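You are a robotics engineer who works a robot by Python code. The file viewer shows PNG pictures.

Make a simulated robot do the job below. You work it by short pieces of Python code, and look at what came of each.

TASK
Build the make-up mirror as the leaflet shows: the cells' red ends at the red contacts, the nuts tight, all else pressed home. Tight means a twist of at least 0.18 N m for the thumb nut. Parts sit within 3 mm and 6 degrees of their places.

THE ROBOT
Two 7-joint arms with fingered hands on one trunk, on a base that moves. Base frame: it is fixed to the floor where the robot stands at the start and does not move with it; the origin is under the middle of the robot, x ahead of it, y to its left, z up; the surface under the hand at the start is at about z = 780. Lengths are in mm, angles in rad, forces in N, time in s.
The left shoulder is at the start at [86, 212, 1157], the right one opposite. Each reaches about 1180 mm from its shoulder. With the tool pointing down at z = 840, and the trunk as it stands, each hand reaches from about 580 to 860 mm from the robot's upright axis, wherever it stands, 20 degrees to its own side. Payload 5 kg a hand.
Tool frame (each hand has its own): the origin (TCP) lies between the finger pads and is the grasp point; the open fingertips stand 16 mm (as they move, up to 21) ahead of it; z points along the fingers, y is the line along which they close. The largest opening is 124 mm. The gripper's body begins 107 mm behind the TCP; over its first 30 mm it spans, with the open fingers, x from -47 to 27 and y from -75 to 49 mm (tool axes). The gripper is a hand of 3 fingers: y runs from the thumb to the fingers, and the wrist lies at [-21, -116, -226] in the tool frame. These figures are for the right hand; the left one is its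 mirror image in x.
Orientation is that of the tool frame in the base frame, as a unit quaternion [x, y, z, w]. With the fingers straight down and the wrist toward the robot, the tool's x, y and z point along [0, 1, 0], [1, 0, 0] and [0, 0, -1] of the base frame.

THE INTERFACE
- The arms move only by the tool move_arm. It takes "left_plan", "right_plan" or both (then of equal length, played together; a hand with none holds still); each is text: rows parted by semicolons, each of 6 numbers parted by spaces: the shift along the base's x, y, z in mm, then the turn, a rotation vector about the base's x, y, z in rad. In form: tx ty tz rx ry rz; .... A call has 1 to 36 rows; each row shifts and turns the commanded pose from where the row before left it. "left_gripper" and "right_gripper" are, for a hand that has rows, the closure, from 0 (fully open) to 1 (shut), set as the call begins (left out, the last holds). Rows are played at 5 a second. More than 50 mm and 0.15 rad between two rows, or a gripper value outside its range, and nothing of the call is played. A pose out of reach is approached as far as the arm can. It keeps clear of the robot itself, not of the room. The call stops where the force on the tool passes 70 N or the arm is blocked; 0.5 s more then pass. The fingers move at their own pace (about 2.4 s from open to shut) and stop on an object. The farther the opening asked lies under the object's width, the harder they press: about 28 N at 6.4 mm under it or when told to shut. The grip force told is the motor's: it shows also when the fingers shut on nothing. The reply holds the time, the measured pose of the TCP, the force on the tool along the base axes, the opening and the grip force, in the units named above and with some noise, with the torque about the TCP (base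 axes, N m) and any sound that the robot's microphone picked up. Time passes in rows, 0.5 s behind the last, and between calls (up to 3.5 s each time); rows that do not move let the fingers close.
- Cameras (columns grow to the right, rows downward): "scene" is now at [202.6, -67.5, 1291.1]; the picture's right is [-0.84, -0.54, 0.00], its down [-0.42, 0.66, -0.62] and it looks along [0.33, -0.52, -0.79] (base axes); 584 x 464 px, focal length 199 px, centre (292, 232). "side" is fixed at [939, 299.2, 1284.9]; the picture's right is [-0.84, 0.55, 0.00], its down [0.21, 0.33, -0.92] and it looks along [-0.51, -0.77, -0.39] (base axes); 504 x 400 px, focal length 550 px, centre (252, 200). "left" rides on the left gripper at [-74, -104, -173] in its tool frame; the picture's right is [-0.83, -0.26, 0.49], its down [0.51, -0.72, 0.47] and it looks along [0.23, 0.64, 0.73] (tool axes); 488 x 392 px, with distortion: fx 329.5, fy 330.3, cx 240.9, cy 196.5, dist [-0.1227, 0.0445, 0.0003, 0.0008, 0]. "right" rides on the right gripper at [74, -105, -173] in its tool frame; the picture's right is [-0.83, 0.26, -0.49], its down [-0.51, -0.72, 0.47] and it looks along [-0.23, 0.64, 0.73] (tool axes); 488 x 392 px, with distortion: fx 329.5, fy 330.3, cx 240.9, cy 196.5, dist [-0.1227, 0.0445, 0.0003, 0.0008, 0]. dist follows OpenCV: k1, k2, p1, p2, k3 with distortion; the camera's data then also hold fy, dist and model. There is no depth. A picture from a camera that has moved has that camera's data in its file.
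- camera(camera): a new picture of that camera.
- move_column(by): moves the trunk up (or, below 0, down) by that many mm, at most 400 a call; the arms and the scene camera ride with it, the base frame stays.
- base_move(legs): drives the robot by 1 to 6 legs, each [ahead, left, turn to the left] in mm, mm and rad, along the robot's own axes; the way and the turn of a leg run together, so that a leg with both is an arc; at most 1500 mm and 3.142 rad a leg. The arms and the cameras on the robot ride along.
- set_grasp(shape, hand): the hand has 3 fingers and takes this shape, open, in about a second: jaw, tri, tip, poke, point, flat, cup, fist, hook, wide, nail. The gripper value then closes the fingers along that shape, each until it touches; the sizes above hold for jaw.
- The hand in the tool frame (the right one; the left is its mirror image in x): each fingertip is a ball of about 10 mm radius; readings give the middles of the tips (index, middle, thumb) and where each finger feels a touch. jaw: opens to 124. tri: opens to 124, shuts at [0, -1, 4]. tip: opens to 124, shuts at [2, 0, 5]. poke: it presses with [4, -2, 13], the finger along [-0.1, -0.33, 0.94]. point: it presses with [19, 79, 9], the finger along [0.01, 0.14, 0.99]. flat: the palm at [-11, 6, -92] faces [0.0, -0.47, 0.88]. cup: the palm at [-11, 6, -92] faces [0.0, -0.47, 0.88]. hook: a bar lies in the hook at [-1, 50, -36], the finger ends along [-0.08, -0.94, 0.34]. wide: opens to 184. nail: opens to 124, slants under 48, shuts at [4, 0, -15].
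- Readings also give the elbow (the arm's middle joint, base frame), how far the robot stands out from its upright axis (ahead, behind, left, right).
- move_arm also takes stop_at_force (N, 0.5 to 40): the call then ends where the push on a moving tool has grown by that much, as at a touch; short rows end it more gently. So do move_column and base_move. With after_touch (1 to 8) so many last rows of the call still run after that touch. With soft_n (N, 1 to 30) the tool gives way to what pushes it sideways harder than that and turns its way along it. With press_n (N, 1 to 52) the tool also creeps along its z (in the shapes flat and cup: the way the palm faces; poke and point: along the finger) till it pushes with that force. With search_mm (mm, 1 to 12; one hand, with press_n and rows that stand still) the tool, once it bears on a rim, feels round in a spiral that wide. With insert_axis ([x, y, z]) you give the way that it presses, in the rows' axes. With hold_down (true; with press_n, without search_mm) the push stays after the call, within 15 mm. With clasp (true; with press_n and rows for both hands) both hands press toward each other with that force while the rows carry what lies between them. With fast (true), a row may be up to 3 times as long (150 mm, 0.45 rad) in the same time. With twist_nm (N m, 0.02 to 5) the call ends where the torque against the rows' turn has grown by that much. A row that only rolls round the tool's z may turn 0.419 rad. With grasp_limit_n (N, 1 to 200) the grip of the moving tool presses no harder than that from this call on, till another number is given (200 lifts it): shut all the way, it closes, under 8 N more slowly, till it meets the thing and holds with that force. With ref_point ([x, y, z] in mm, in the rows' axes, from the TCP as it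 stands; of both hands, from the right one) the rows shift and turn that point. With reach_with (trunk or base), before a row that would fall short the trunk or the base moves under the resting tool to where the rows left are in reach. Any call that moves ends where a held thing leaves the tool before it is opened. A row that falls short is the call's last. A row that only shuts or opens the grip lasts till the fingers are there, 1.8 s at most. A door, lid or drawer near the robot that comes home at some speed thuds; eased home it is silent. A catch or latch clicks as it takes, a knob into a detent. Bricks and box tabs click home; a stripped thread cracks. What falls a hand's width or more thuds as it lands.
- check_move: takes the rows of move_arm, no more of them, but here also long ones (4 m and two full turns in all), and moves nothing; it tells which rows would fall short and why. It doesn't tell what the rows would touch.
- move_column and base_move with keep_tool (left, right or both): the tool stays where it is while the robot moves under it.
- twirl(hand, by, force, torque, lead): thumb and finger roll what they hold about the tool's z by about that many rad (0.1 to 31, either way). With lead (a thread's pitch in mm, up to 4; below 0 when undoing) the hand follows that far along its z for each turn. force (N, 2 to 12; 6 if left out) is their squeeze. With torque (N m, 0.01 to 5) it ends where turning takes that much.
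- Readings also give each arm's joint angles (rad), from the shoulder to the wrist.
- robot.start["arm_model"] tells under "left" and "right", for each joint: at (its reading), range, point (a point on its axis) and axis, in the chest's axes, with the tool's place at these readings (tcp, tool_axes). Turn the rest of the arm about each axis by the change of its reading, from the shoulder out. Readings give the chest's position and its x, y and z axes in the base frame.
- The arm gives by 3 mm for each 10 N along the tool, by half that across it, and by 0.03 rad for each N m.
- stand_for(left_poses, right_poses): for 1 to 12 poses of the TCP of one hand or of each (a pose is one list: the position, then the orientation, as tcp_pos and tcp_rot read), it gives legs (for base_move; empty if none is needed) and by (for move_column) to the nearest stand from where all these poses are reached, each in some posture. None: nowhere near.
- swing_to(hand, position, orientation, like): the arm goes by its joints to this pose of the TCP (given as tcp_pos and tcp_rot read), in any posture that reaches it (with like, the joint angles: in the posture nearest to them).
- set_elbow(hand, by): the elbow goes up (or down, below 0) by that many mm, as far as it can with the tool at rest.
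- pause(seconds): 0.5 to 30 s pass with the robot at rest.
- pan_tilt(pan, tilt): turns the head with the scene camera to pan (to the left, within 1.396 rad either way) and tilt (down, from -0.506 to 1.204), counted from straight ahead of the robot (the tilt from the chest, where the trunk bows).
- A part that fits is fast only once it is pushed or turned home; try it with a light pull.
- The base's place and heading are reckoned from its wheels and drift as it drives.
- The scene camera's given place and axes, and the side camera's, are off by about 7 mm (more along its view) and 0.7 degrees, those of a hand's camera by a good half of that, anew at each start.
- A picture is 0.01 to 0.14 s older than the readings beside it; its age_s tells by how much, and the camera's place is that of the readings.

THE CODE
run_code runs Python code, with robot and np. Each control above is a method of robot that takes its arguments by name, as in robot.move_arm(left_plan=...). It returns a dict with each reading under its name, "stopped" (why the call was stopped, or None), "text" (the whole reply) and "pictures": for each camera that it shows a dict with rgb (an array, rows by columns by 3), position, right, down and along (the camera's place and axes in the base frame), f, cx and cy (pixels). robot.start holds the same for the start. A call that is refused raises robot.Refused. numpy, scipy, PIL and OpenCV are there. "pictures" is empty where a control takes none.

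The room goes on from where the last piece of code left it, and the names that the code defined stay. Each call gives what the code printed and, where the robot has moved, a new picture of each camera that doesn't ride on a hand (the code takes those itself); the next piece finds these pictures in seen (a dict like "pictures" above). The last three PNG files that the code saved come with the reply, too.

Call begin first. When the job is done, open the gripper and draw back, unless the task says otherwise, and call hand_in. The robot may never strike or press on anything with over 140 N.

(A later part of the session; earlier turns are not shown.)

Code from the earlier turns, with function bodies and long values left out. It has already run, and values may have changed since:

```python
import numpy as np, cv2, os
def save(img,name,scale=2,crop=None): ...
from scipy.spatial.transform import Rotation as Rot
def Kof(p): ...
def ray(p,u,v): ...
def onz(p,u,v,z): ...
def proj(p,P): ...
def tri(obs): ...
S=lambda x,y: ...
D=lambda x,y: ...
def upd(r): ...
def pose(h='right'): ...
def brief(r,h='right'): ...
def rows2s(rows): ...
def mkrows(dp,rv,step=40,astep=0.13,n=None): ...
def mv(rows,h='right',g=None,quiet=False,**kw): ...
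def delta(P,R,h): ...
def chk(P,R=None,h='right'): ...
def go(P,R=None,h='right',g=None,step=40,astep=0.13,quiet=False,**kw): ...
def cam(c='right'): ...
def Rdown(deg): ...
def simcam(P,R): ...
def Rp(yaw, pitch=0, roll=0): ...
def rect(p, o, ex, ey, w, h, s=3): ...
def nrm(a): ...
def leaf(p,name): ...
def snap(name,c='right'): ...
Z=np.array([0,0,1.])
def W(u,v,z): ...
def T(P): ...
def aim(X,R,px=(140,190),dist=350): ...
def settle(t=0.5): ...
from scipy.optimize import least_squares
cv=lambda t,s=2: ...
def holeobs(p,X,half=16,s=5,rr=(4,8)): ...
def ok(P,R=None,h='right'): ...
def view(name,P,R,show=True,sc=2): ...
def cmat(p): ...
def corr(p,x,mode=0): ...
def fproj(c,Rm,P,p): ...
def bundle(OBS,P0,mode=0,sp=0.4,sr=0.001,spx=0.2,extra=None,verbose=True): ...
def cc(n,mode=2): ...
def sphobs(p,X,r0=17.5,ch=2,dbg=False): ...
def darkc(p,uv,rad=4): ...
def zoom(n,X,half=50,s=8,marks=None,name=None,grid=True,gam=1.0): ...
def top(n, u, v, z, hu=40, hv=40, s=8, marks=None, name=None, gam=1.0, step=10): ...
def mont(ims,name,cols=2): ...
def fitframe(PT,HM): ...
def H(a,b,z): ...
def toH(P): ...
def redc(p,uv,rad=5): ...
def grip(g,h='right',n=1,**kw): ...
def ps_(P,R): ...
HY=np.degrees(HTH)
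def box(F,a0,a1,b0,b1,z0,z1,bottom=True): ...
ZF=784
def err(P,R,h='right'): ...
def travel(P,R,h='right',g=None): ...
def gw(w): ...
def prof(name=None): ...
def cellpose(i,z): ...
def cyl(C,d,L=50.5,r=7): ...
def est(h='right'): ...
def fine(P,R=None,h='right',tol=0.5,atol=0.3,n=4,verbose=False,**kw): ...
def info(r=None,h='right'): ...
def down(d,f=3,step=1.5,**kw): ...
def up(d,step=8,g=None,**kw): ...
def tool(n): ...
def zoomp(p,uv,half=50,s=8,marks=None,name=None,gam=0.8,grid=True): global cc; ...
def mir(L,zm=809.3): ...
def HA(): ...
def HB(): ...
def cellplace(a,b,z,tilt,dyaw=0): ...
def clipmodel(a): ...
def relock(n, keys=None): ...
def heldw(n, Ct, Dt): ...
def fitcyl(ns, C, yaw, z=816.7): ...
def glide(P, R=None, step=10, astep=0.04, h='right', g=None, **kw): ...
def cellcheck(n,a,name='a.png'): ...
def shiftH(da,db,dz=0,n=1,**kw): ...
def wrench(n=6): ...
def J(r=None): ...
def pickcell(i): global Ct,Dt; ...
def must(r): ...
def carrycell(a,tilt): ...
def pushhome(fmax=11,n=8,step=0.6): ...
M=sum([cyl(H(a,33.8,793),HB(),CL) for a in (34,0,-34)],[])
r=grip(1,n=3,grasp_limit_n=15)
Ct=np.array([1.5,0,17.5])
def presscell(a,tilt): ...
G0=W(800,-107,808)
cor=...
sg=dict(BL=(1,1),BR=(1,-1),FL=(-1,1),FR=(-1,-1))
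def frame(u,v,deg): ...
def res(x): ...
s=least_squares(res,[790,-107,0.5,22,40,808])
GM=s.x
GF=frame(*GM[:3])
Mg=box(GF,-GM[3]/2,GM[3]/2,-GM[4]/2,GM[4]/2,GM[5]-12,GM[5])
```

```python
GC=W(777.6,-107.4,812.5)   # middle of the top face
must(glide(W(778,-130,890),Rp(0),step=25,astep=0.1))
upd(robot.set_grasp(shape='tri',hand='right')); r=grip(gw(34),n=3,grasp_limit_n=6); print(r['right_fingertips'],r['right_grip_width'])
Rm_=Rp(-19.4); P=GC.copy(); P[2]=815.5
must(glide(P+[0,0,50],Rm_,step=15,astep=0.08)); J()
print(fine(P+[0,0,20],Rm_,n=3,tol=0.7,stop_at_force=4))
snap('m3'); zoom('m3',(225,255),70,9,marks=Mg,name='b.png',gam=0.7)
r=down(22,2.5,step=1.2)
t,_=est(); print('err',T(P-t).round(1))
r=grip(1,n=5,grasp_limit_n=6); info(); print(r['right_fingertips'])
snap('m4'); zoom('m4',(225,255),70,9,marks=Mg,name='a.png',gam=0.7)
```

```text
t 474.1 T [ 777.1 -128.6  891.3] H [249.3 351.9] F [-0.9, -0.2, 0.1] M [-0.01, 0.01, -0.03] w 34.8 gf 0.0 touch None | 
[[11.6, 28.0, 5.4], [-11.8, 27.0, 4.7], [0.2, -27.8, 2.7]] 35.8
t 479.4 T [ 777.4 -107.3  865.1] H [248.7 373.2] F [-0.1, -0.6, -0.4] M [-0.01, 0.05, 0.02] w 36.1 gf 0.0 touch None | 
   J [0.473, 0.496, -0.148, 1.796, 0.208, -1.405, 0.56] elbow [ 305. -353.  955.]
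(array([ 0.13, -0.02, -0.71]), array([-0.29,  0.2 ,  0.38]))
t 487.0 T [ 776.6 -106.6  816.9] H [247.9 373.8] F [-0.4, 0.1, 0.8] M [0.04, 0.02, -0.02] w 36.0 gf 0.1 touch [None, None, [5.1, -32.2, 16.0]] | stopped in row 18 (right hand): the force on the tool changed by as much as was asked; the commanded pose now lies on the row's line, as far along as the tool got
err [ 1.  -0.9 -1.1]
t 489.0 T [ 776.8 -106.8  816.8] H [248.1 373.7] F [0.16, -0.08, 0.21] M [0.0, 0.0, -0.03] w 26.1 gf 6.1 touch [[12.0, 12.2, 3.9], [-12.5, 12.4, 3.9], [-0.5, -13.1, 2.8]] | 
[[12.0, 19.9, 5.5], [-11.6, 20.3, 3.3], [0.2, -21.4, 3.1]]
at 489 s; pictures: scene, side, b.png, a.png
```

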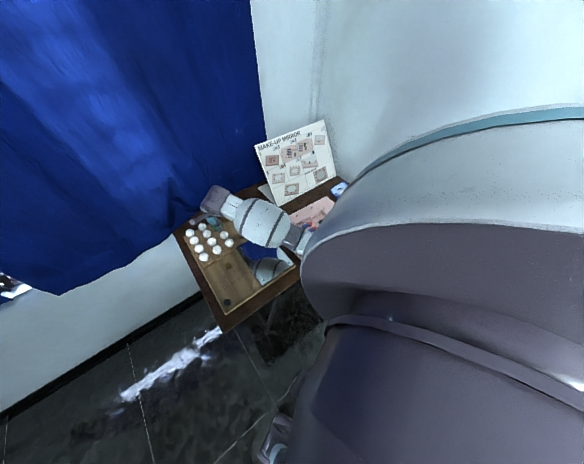

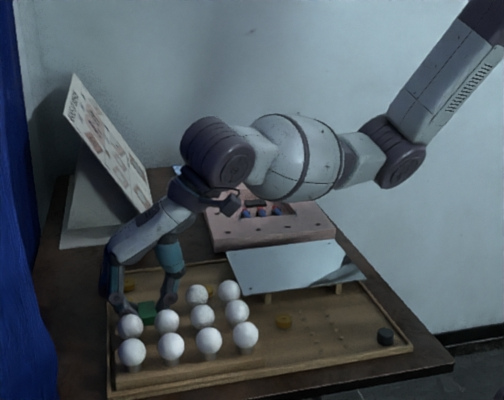

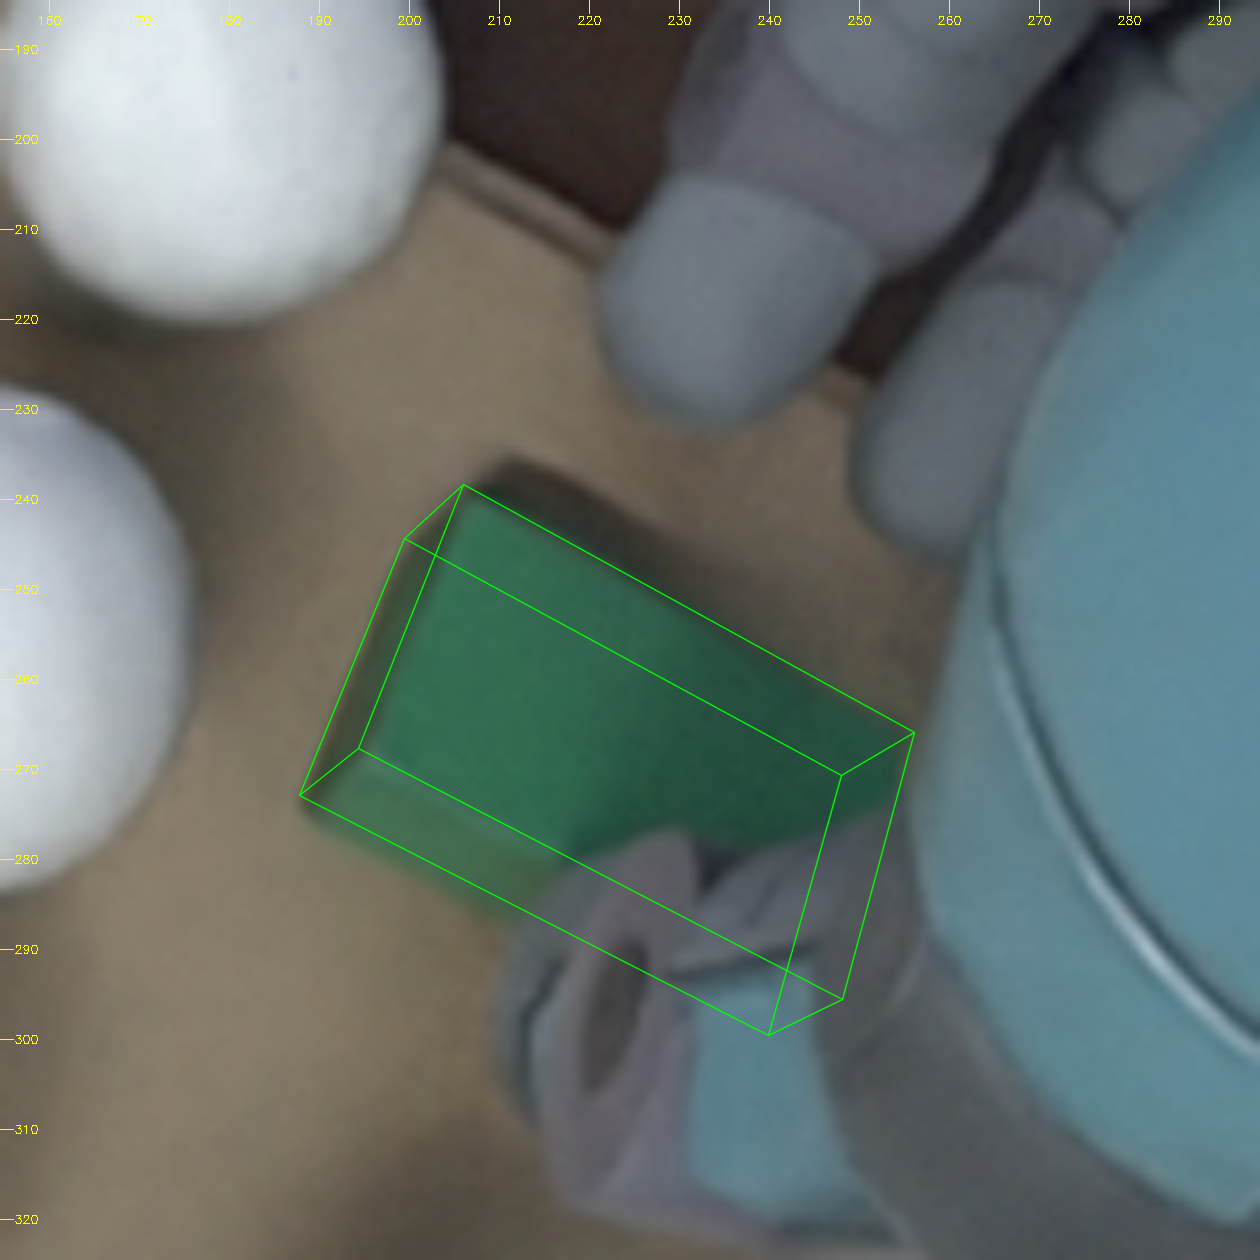

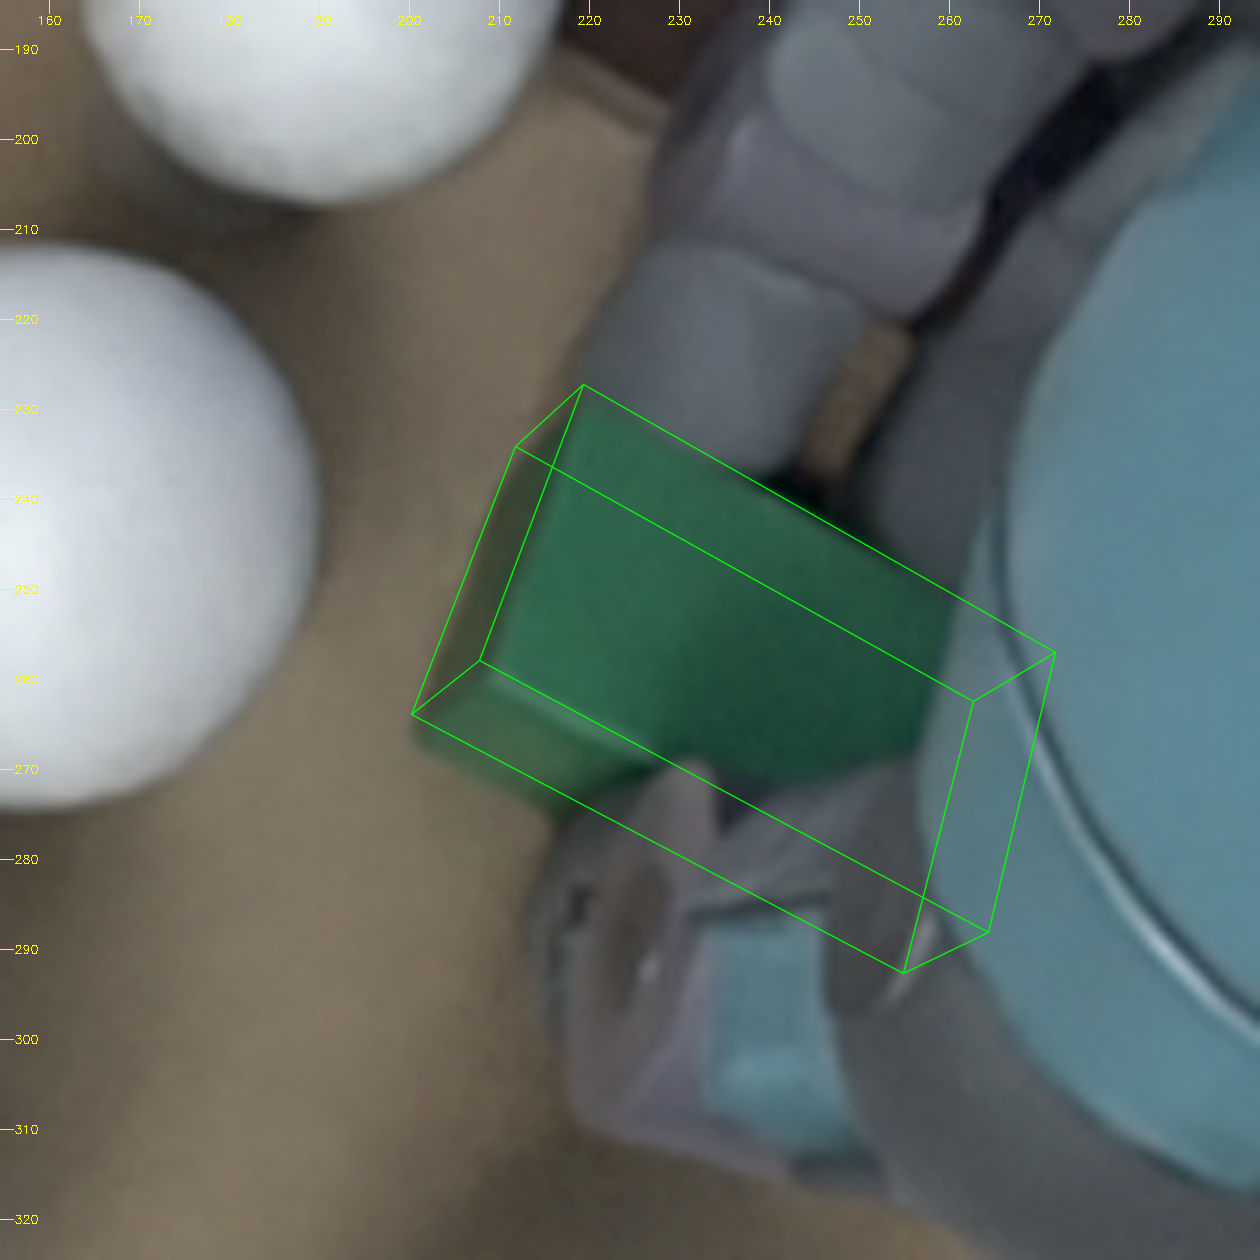

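```python
r=mv([[0,0,1.2,0,0,0]]*12,quiet=True,stop_at_force=5); info(); r=settle(); info(); print(r['right_fingertips'])
def TF(x0,y0,z0,deg=0):
    # module frame in the tool: a along tool y, b along tool x, z up from the top face
    th=np.radians(deg); return lambda a,b,z:np.array([x0+b*np.cos(th)+a*np.sin(th),y0+a*np.cos(th)-b*np.sin(th),z0-z])
snap('m5'); zoomp(tool('m5'),(225,255),50,12,marks=box(TF(-0.9,-0.3,4),-12,12,-22,22,-14,0),name='a.png',gam=0.7)
```

```text
t 491.8 T [ 777.8 -107.3  830.7] H [249.2 373.1] F [-1.0, -0.2, -0.2] M [-0.06, 0.01, -0.01] w 23.1 gf 5.5 touch [[11.4, 12.2, 5.6], [-12.8, 12.5, 3.9], [-0.3, -13.6, 3.7]] | 
t 492.3 T [ 777.8 -107.3  830.6] H [249.2 373.1] F [0.05, 0.14, -0.25] M [0.05, 0.04, -0.04] w 22.6 gf 6.0 touch [[12.0, 11.2, 5.4], [-12.9, 11.8, 3.3], [0.5, -14.0, 3.6]] | 
[[12.0, 19.9, 5.5], [-12.7, 20.7, 3.9], [1.2, -23.4, 2.2]]
at 492 s; pictures: scene, side, a.png
```

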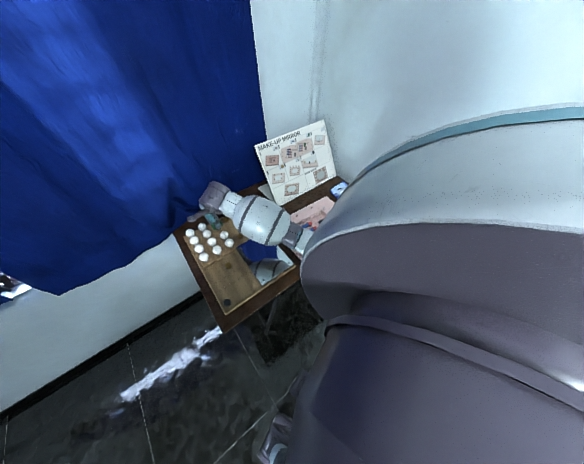

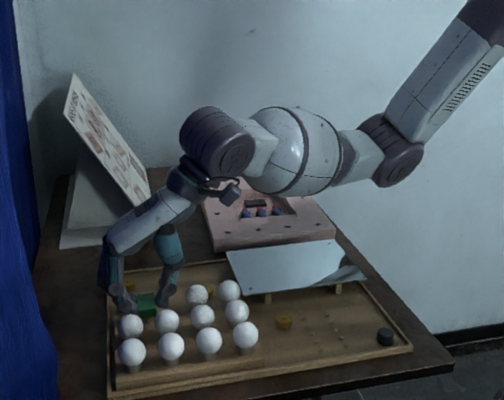

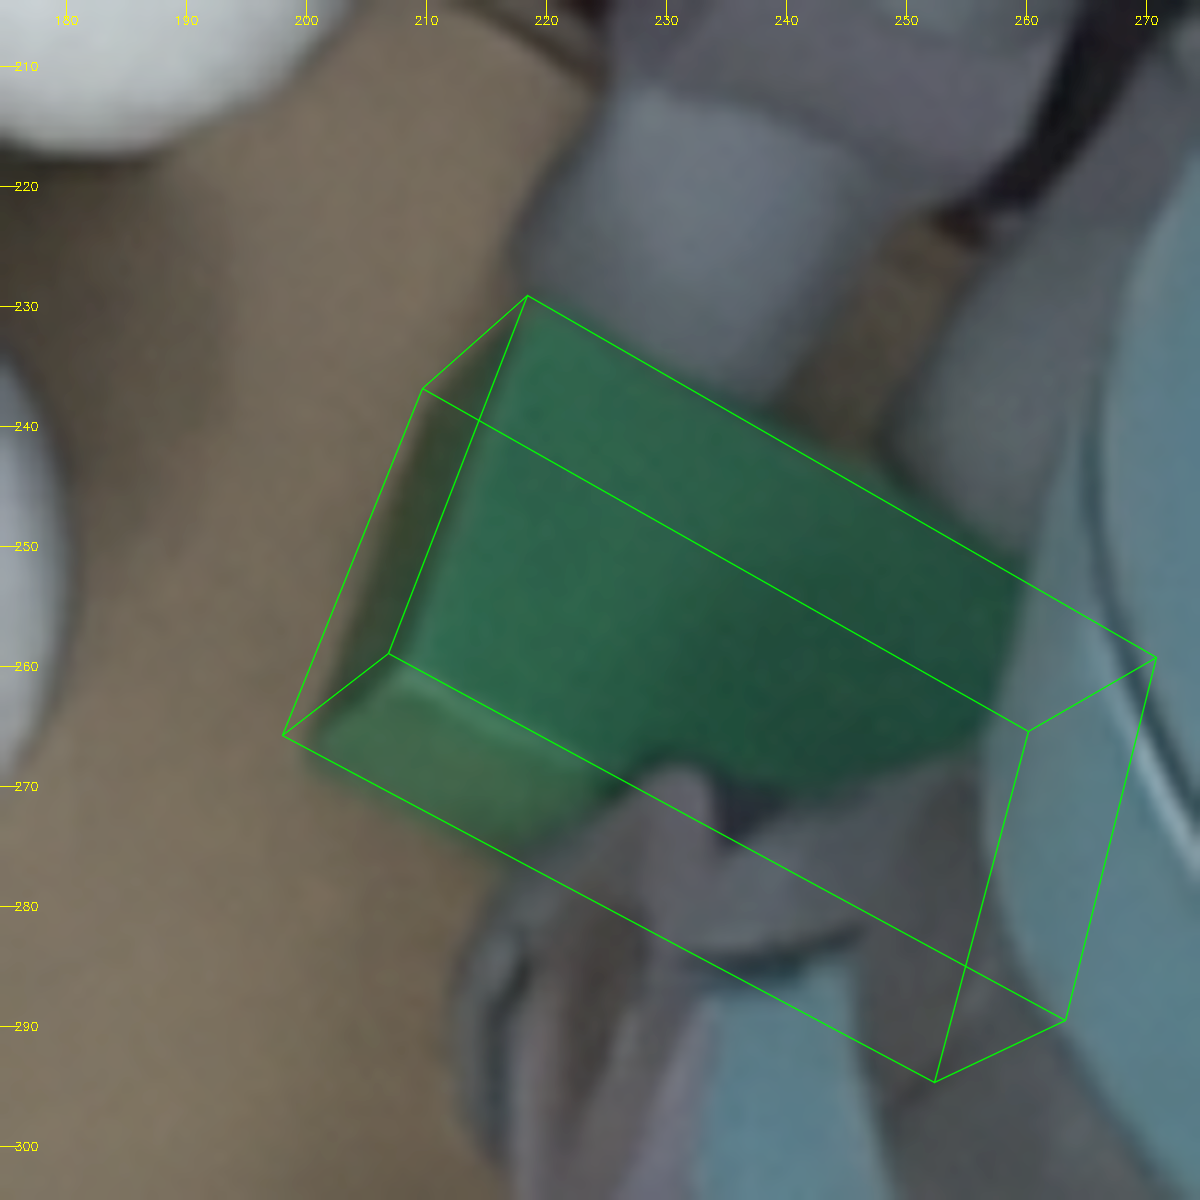

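```python
must(glide(W(778,-107,856),None,step=7))
must(glide(W(775,-190,856),Rp(-5),step=14,astep=0.06))
must(glide(W(560,-195,856),Rp(25),step=14,astep=0.06)); J()
r=settle(); snap('m6')
def TW(n,L):
    # tool-frame points to the world as this view has it
    p=cc(n); q=tool(n); Rw=cmat(p)*cmat(q).inv()
    return [p['position']+Rw.apply(np.array(m)-q['position']) for m in L]
F_=TF(-1.5,-0.7,4)
Mm=box(F_,-12,12,-22,22,-14,0)+[np.array([F_(0,b,-14),F_(0,b,-22)]) for b in (12,-12)]
Mw=TW('m6',Mm)
zoom('m6',(205,270),60,11,marks=Mw+mir(Mw),name='a.png',gam=0.6)
zoom('m6',(205,270),60,11,name='b.png',gam=0.6)
```

```text
t 493.8 T [ 775.9 -106.4  855.6] H [247.2 374.1] F [-0.3, 0.5, 0.0] M [-0.02, 0.01, 0.03] w 22.6 gf 6.6 touch [[11.5, 11.8, 4.8], [-12.6, 11.5, 2.9], [-0.7, -14.2, 3.3]] | 
t 495.7 T [ 775.6 -191.5  856.1] H [250. 289.] F [0.1, 0.6, -0.6] M [-0.01, 0.03, -0.02] w 22.3 gf 6.3 touch [[12.1, 11.5, 5.4], [-13.1, 12.2, 4.1], [-0.1, -14.7, 3.2]] | 
t 499.7 T [ 559.1 -193.1  857.9] H [ 33.7 279.3] F [-1.1, 0.2, 0.0] M [-0.03, -0.03, 0.03] w 23.5 gf 6.3 touch [[12.1, 10.1, 4.4], [-13.5, 12.4, 4.4], [-1.0, -14.3, 2.4]] | 
   J [-0.168, 0.862, 0.126, 2.173, 0.894, -1.033, -0.079] elbow [ 143. -562. 1058.]
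at 500 s; pictures: scene, side, a.png, b.png
```

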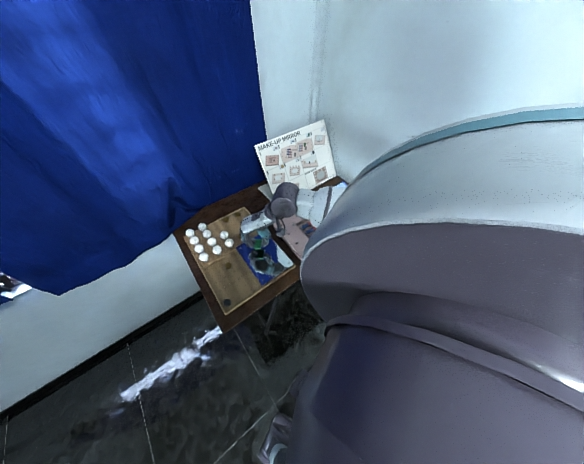

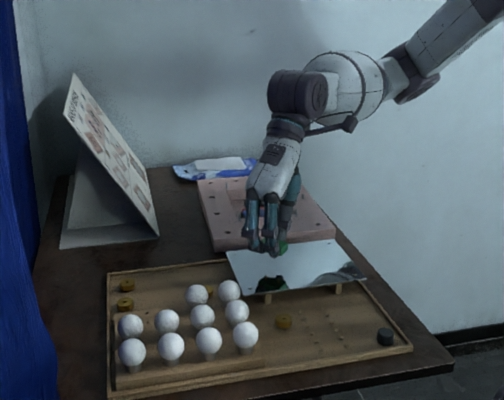

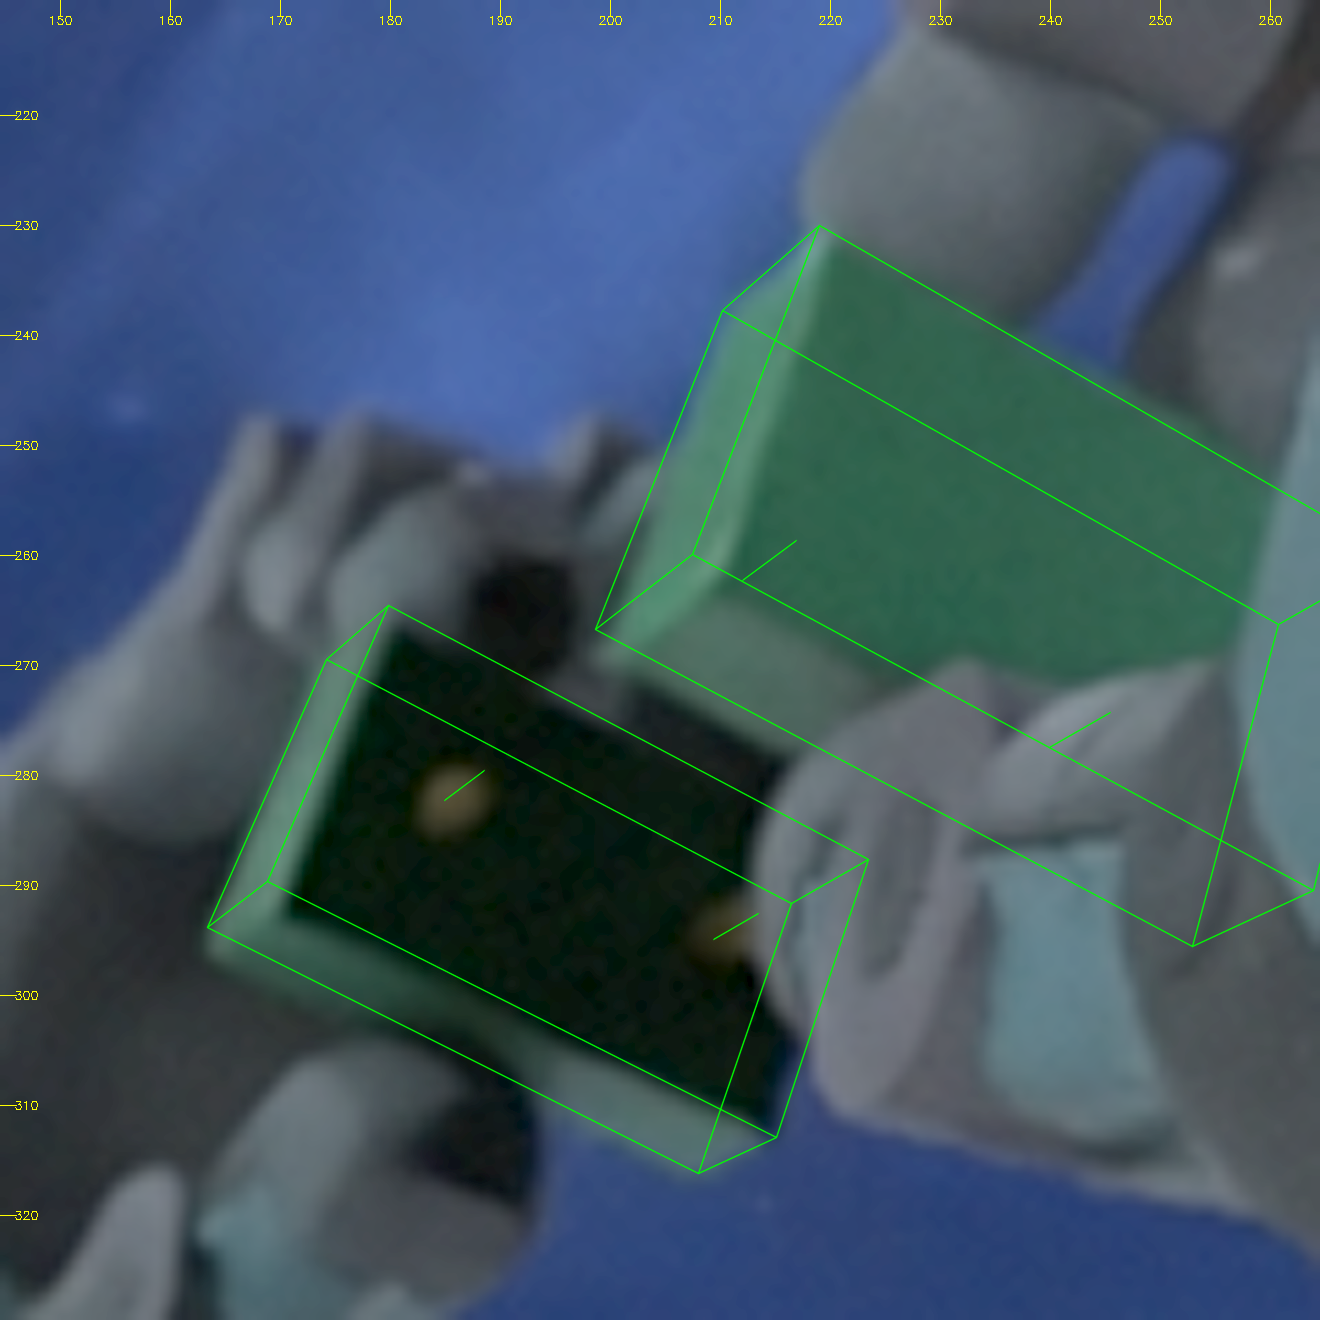

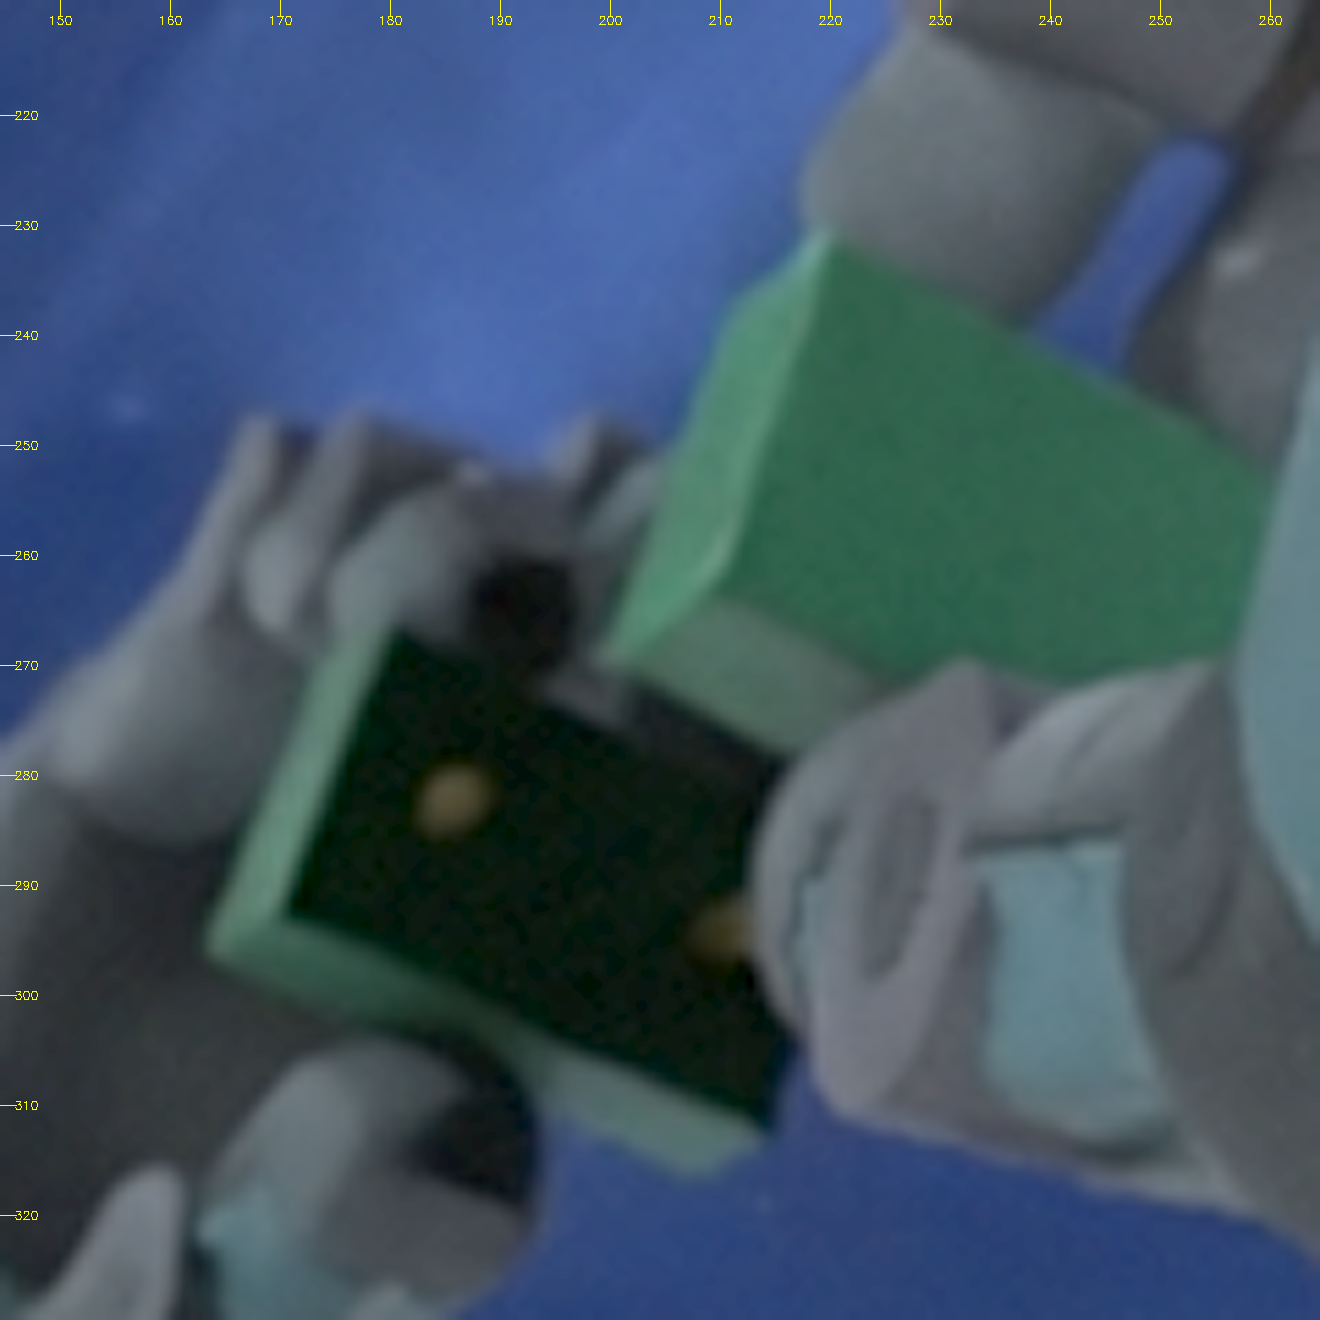

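```python
ZM=809.3
dpts=[((1,1,0),(219.5,230.3)),((-1,1,0),(209.2,262.6)),((-1,1,-1),(198.8,270)),((1,1,-1),(211,237.8))]
mpts=[((1,1,-1),(179.8,266.0)),((-1,1,-1),(170,292.9)),((-1,-1,-1),(215,313.2)),((-1,1,0),(162.8,296.6)),((-1,-1,0),(207.7,317))]
pins=[(12,(185.8,282.2)),(-12,(210.5,294.2))]
def MF(x):
    Rr=Rot.from_rotvec(x[3:6]); return lambda a,b,z:x[:3]+Rr.apply([b,a,-z])
def res(x):
    F=MF(x); p=cc('m6'); o=[]; dm=np.array([12,22,x[6]])
    for s_,uv in dpts: o.append(proj(p,TW('m6',[F(*(s_*dm))])[0])[0]-uv)
    for s_,uv in mpts: o.append(proj(p,mir(TW('m6',[F(*(s_*dm))]),x[7])[0])[0]-uv)
    for b,uv in pins: o.append(0.5*(proj(p,mir(TW('m6',[F(0,b,-x[6]-3)]),x[7])[0])[0]-uv))
    return np.concatenate(o+[[(x[7]-ZM)/1.5,(x[6]-14)/2,(x[2]-4)/3]])
s=least_squares(res,[-1.5,-1,4,0,0,0,14,ZM],x_scale=[1,1,1,.01,.01,.01,1,1]); print(s.x,np.degrees(s.x[3:6]),s.fun.round(1)); XM=s.x
print('pin tips in tool',MF(XM)(0,12,-20),MF(XM)(0,-12,-20))
```

```text
[ -1.864  -1.536   1.641  -0.038  -0.029  -0.045  15.049 809.188] [-2.153 -1.682 -2.557] [-0.1  0.5 -0.5 -0.2  1.1 -0.9 -0.4  1.  -0.8  0.4 -0.5 -1.1  0.7  0.   0.1  0.  -0.1  0.   0.3  0.3  0.2  0.2 -0.1  0.5 -0.8]
pin tips in tool [ 9.549 -1.301 21.98 ] [-14.417  -0.244  21.256]
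at 500 s; pictures: none, as the robot has not moved
```

```python
XM2=XM.copy(); XM2[3:5]*=0.6
Rr=Rot.from_rotvec(XM2[3:6]); PINC=np.array([-2.45,-0.8,21.8])
Rmod=Rp(HY+90)*Rr.inv()
def modpose(z,da=0,db=0): return H(da,-42+db,z)-Rmod.apply(PINC),Rmod
print(ok(*modpose(840)))
must(glide(W(530,-400,866),Rp(45),step=14,astep=0.06)); J()
must(glide(*modpose(835),step=12,astep=0.06)); J()
must(glide(*modpose(808),step=6,stop_at_force=4))
print(fine(*modpose(799),n=2,tol=0.7,stop_at_force=4)); info()
def modcheck(n,name='a.png'):
    snap(n); relock(n); F=MF(XM)
    Mw=TW(n,box(F,-12,12,-22,22,-15,0)); pw=TW(n,[F(0,12,-20),F(0,-12,-20)]); print('pin tips',[toH(q).round(1) for q in pw])
    zoom(n,(215,262),55,12,marks=Mw+box(H,-25,25,-56,-28,ZF,791.5)+[H(12,-42,791.5),H(-12,-42,791.5)],name=name,gam=0.6)
    return pw
pw=modcheck('m7')
```

```text
True
t 504.0 T [ 529.1 -401.8  864.5] H [11.5 69.8] F [1.3, -0.2, 0.4] M [0.01, -0.02, -0.04] w 22.5 gf 5.7 touch [[12.7, 11.8, 4.8], [-13.2, 11.3, 3.6], [0.1, -14.1, 2.5]] | 
   J [-0.559, 0.929, 0.607, 1.93, 1.58, -1.08, -0.969] elbow [  74. -622. 1143.]
t 507.0 T [ 511.5 -511.5  856.3] H [ -2.1 -40.6] F [0.0, 0.1, -0.1] M [0.02, 0.01, -0.03] w 23.5 gf 6.1 touch [[11.9, 12.4, 5.0], [-12.4, 11.9, 4.0], [0.0, -13.2, 2.7]] | 
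   J [-0.578, 0.988, 0.677, 1.679, 1.78, -1.358, -1.51] elbow [  90. -631. 1165.]
t 509.0 T [ 512.5 -511.7  831.1] H [ -1.1 -40.7] F [0.3, -0.2, -0.6] M [-0.02, 0.02, 0.02] w 22.6 gf 5.9 touch [[12.3, 10.9, 5.1], [-13.5, 13.1, 4.3], [-0.4, -14.3, 3.2]] | 
(array([-0.91, -0.17,  1.45]), array([-0.31, -0.07,  0.03]))
t 510.8 T [ 512.2 -510.8  819.5] H [ -1.4 -39.9] F [0.01, 0.19, 0.2] M [0.0, 0.01, -0.04] w 22.6 gf 5.9 touch [[12.1, 10.8, 5.3], [-13.4, 11.2, 3.3], [0.5, -13.5, 4.1]] | 
relock m7 ['L0', 'L1', 'R0', 'B2'] shift [-0.56  0.01  0.38] rot mrad [ 0.5  0.1 -1.1] rms 0.1
pin tips [array([-11.8, -41.4, 798. ]), array([ 12.2, -41.5, 798.2])]
at 511 s; pictures: scene, side, a.png
```

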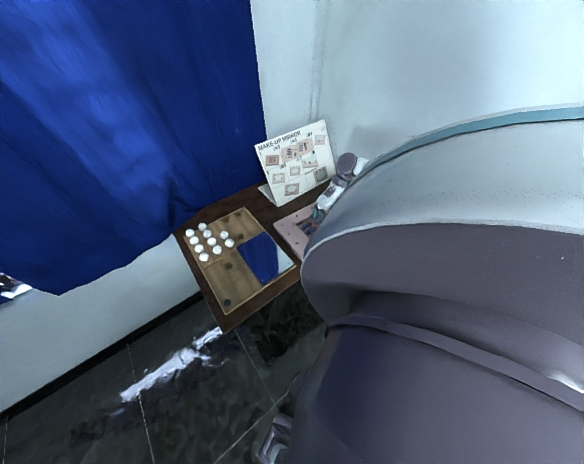

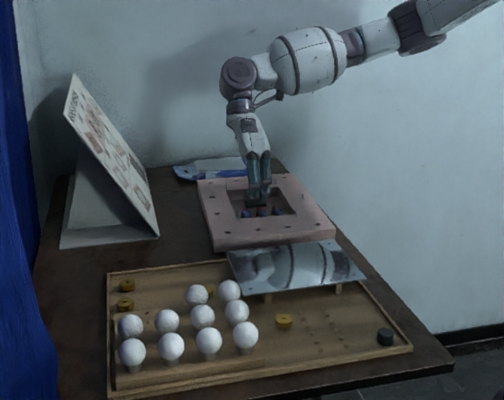

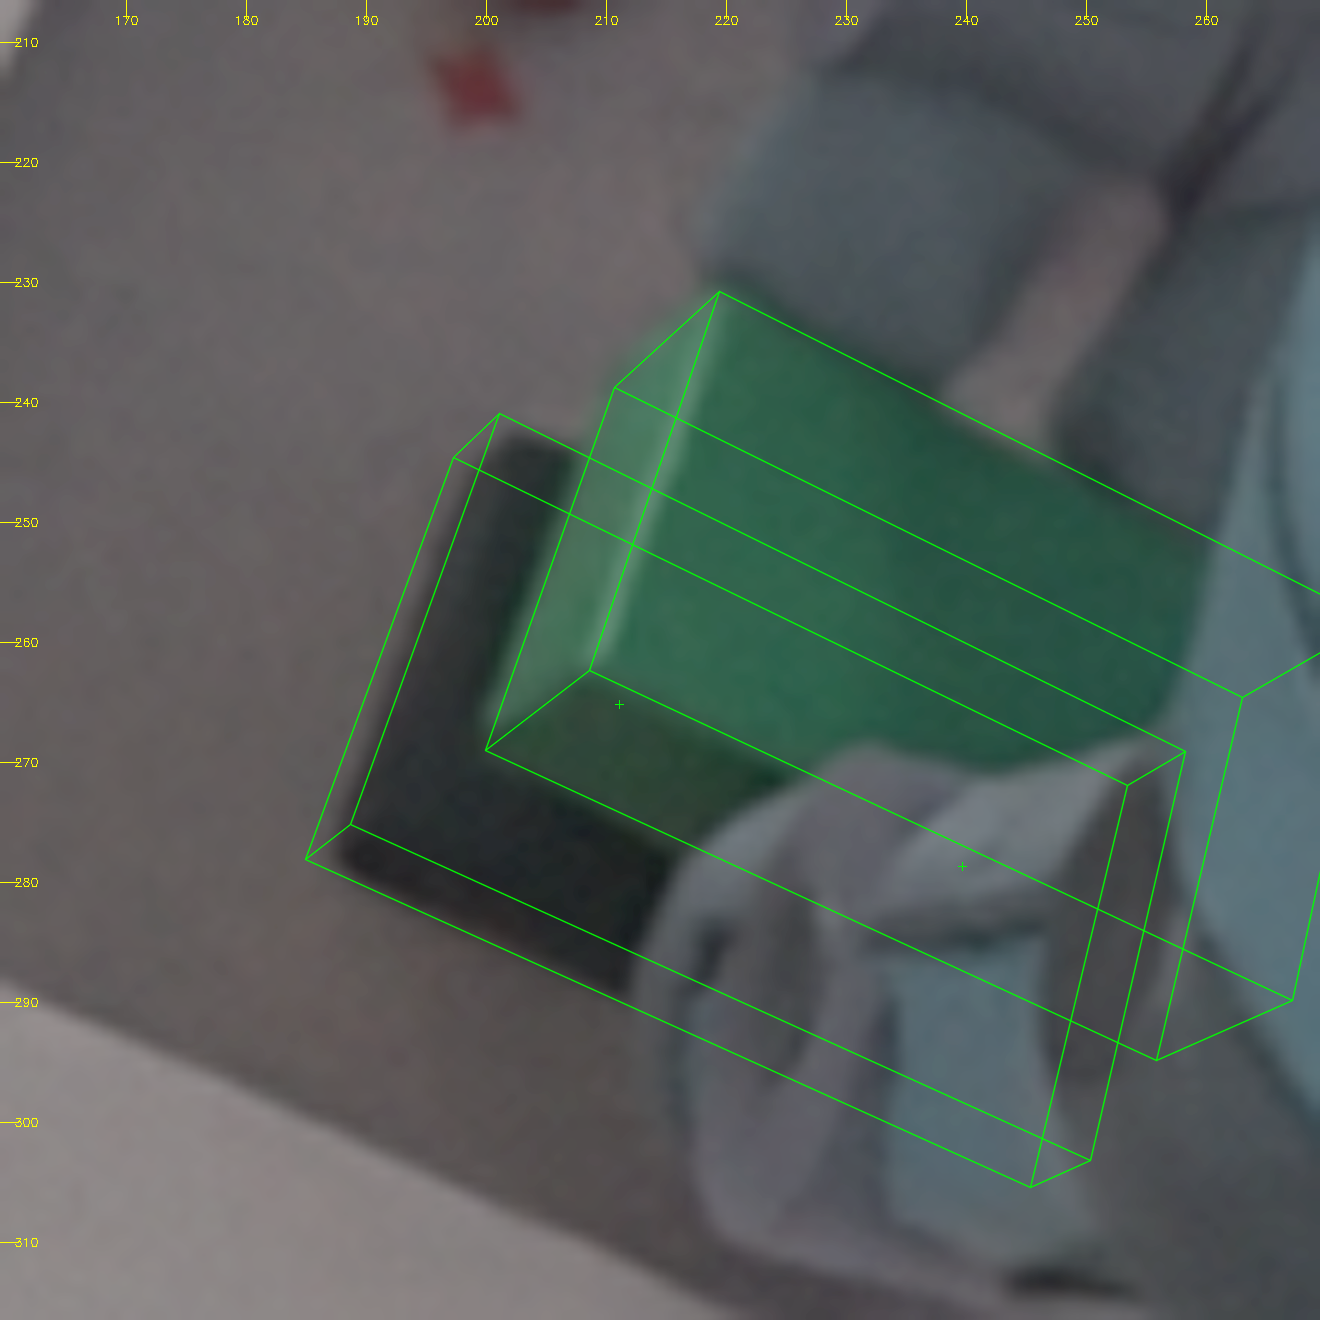

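```python
r=mv([list(-0.3*HB()-0.7*Z)+[0,0,0]]*3+[[0,0,-0.7,0,0,0]]*16,quiet=True,stop_at_force=3.5); info(); r=settle(0.6); info()
pw=modcheck('m8')
```

```text
t 513.1 T [ 512.3 -510.8  816.9] H [ -1.3 -39.8] F [0.2, 0.5, 1.2] M [-0.01, 0.03, 0.02] w 21.7 gf 6.3 touch [[12.1, 11.3, 5.1], [-13.4, 12.0, 5.4], [-0.1, -14.3, 3.6]] | stopped in row 9 (right hand): the force on the tool changed by as much as was asked; the commanded pose now lies on the row's line, as far along as the tool got
t 513.7 T [ 512.3 -510.8  816.9] H [ -1.3 -39.8] F [-0.19, -0.21, 1.29] M [-0.01, -0.03, 0.03] w 21.7 gf 6.5 touch [[12.1, 10.9, 5.0], [-11.9, 11.9, 4.1], [0.0, -14.8, 3.9]] | 
relock m8 ['L0', 'L1', 'R0', 'B2'] shift [-1.09 -0.36 -0.33] rot mrad [ 0.8  0.3 -1.5] rms 0.15
pin tips [array([-12.8, -42.2, 795.2]), array([ 11.2, -42.2, 795.4])]
at 514 s; pictures: scene, side, a.png
```

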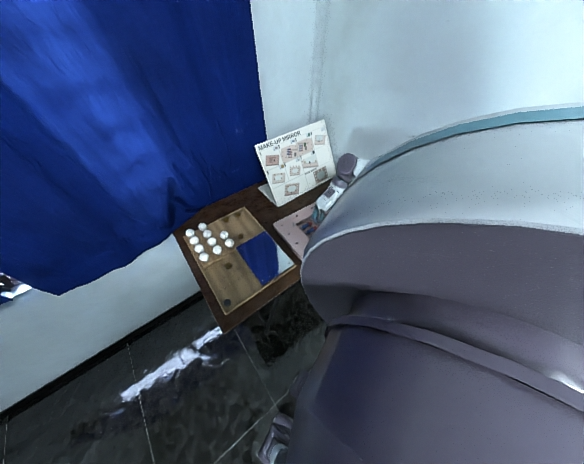

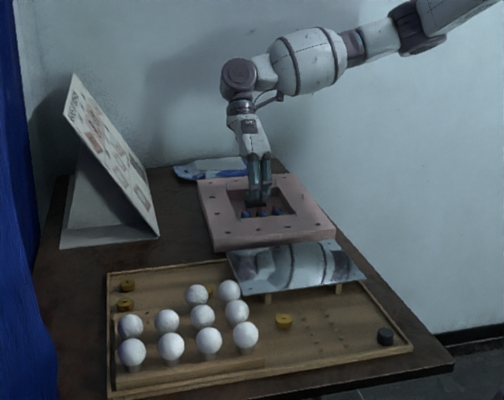

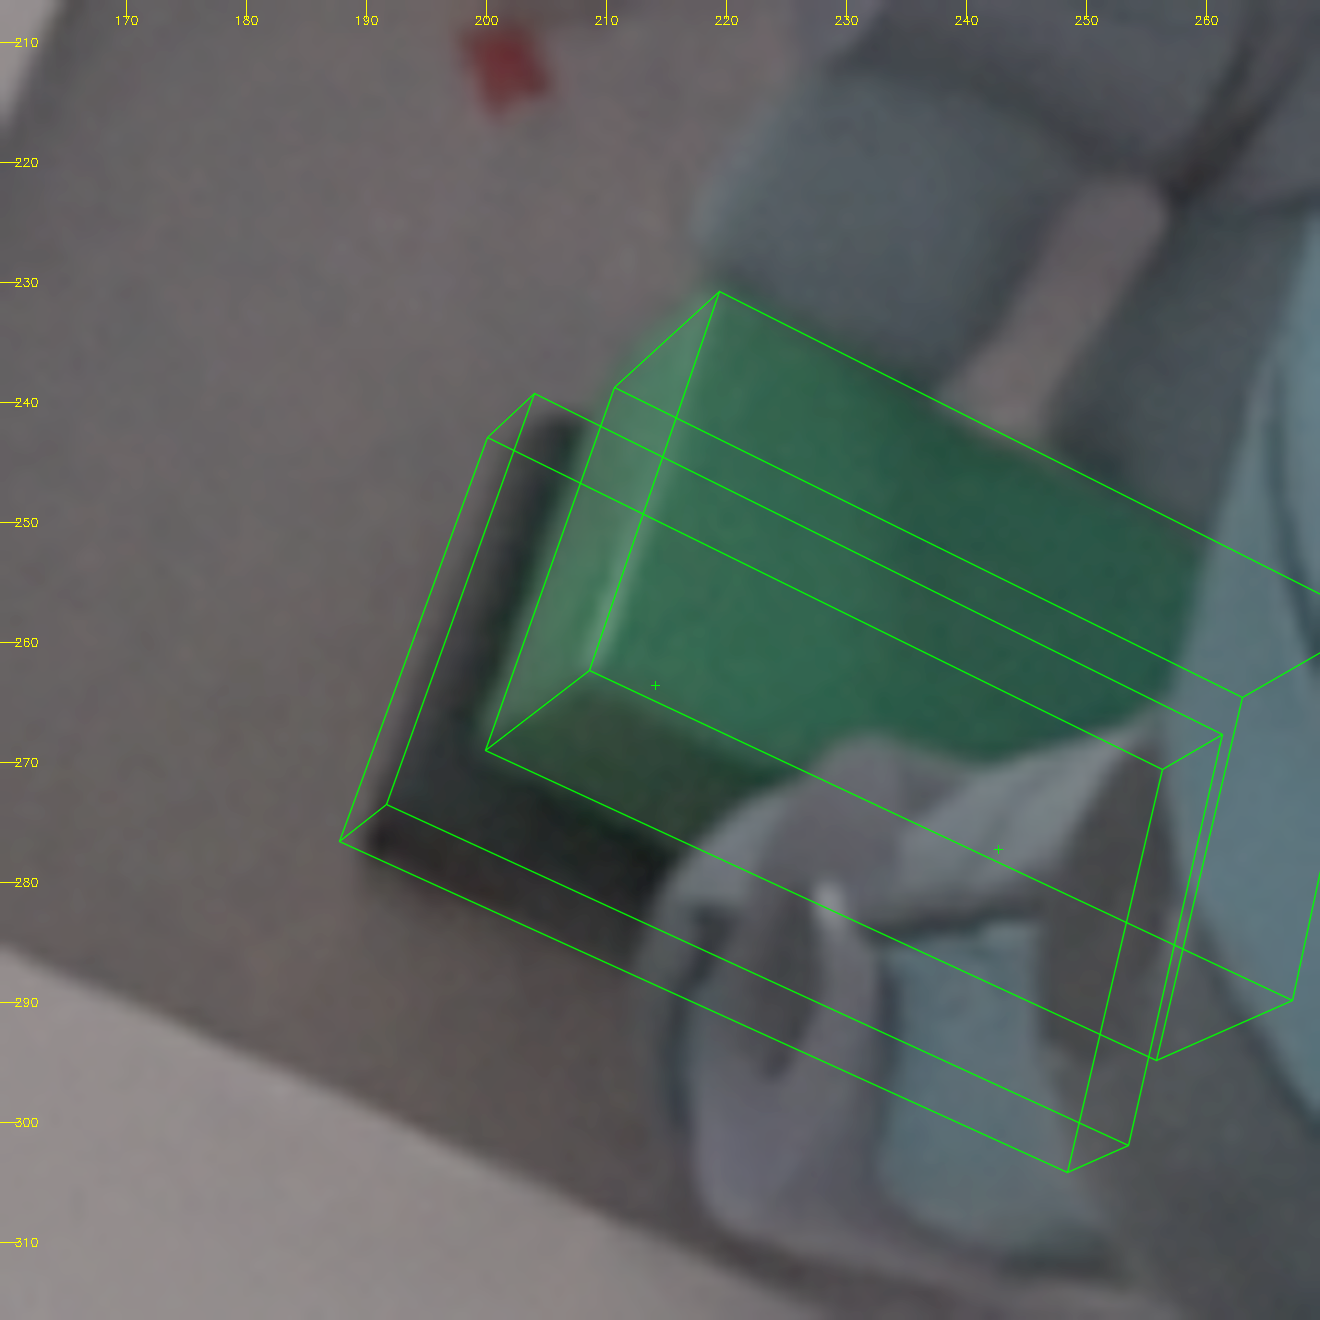

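```python
r=grip(1,n=2,grasp_limit_n=9); info()
for i in range(3):
    r=mv([list(-0.5*Z+0.06*HA()+0.03*HB())+[0,0,0]]*3+[[0]*6]*2,quiet=True); info()
    if r['right_mean force'][2]>7: break
pw=modcheck('m9')
```

```text
t 514.2 T [ 512.4 -510.8  816.7] H [ -1.2 -39.8] F [0.14, 0.1, 0.84] M [-0.03, -0.01, 0.01] w 22.2 gf 9.7 touch [[11.6, 11.8, 4.8], [-12.5, 12.4, 3.7], [0.3, -14.1, 3.0]] | 
t 515.3 T [ 510.9 -511.1  815.4] H [ -2.7 -40.2] F [-0.51, -0.19, 4.32] M [-0.05, 0.04, 0.03] w 21.9 gf 9.1 touch [[12.4, 10.7, 5.2], [-11.6, 11.8, 3.6], [0.0, -13.5, 2.5]] | 
t 516.4 T [ 511.3 -511.3  815.1] H [ -2.3 -40.3] F [-1.4, 0.95, 6.57] M [0.0, 0.0, 0.06] w 22.0 gf 8.4 touch [[11.9, 12.3, 5.0], [-11.8, 12.7, 3.6], [0.5, -13.9, 3.1]] | 
t 517.5 T [ 511.2 -511.   814.9] H [ -2.4 -40. ] F [-1.33, -0.13, 9.39] M [-0.05, 0.0, 0.06] w 22.2 gf 8.7 touch [[12.0, 10.7, 5.5], [-12.4, 12.8, 4.1], [-0.2, -14.3, 2.9]] | 
relock m9 ['L0', 'L1', 'R0', 'B2'] shift [-0.41  0.3   0.64] rot mrad [ 0.9  0.1 -0.7] rms 0.11
pin tips [array([-12.4, -41.8, 794.1]), array([ 11.6, -41.8, 794.4])]
at 518 s; pictures: scene, side, a.png
```

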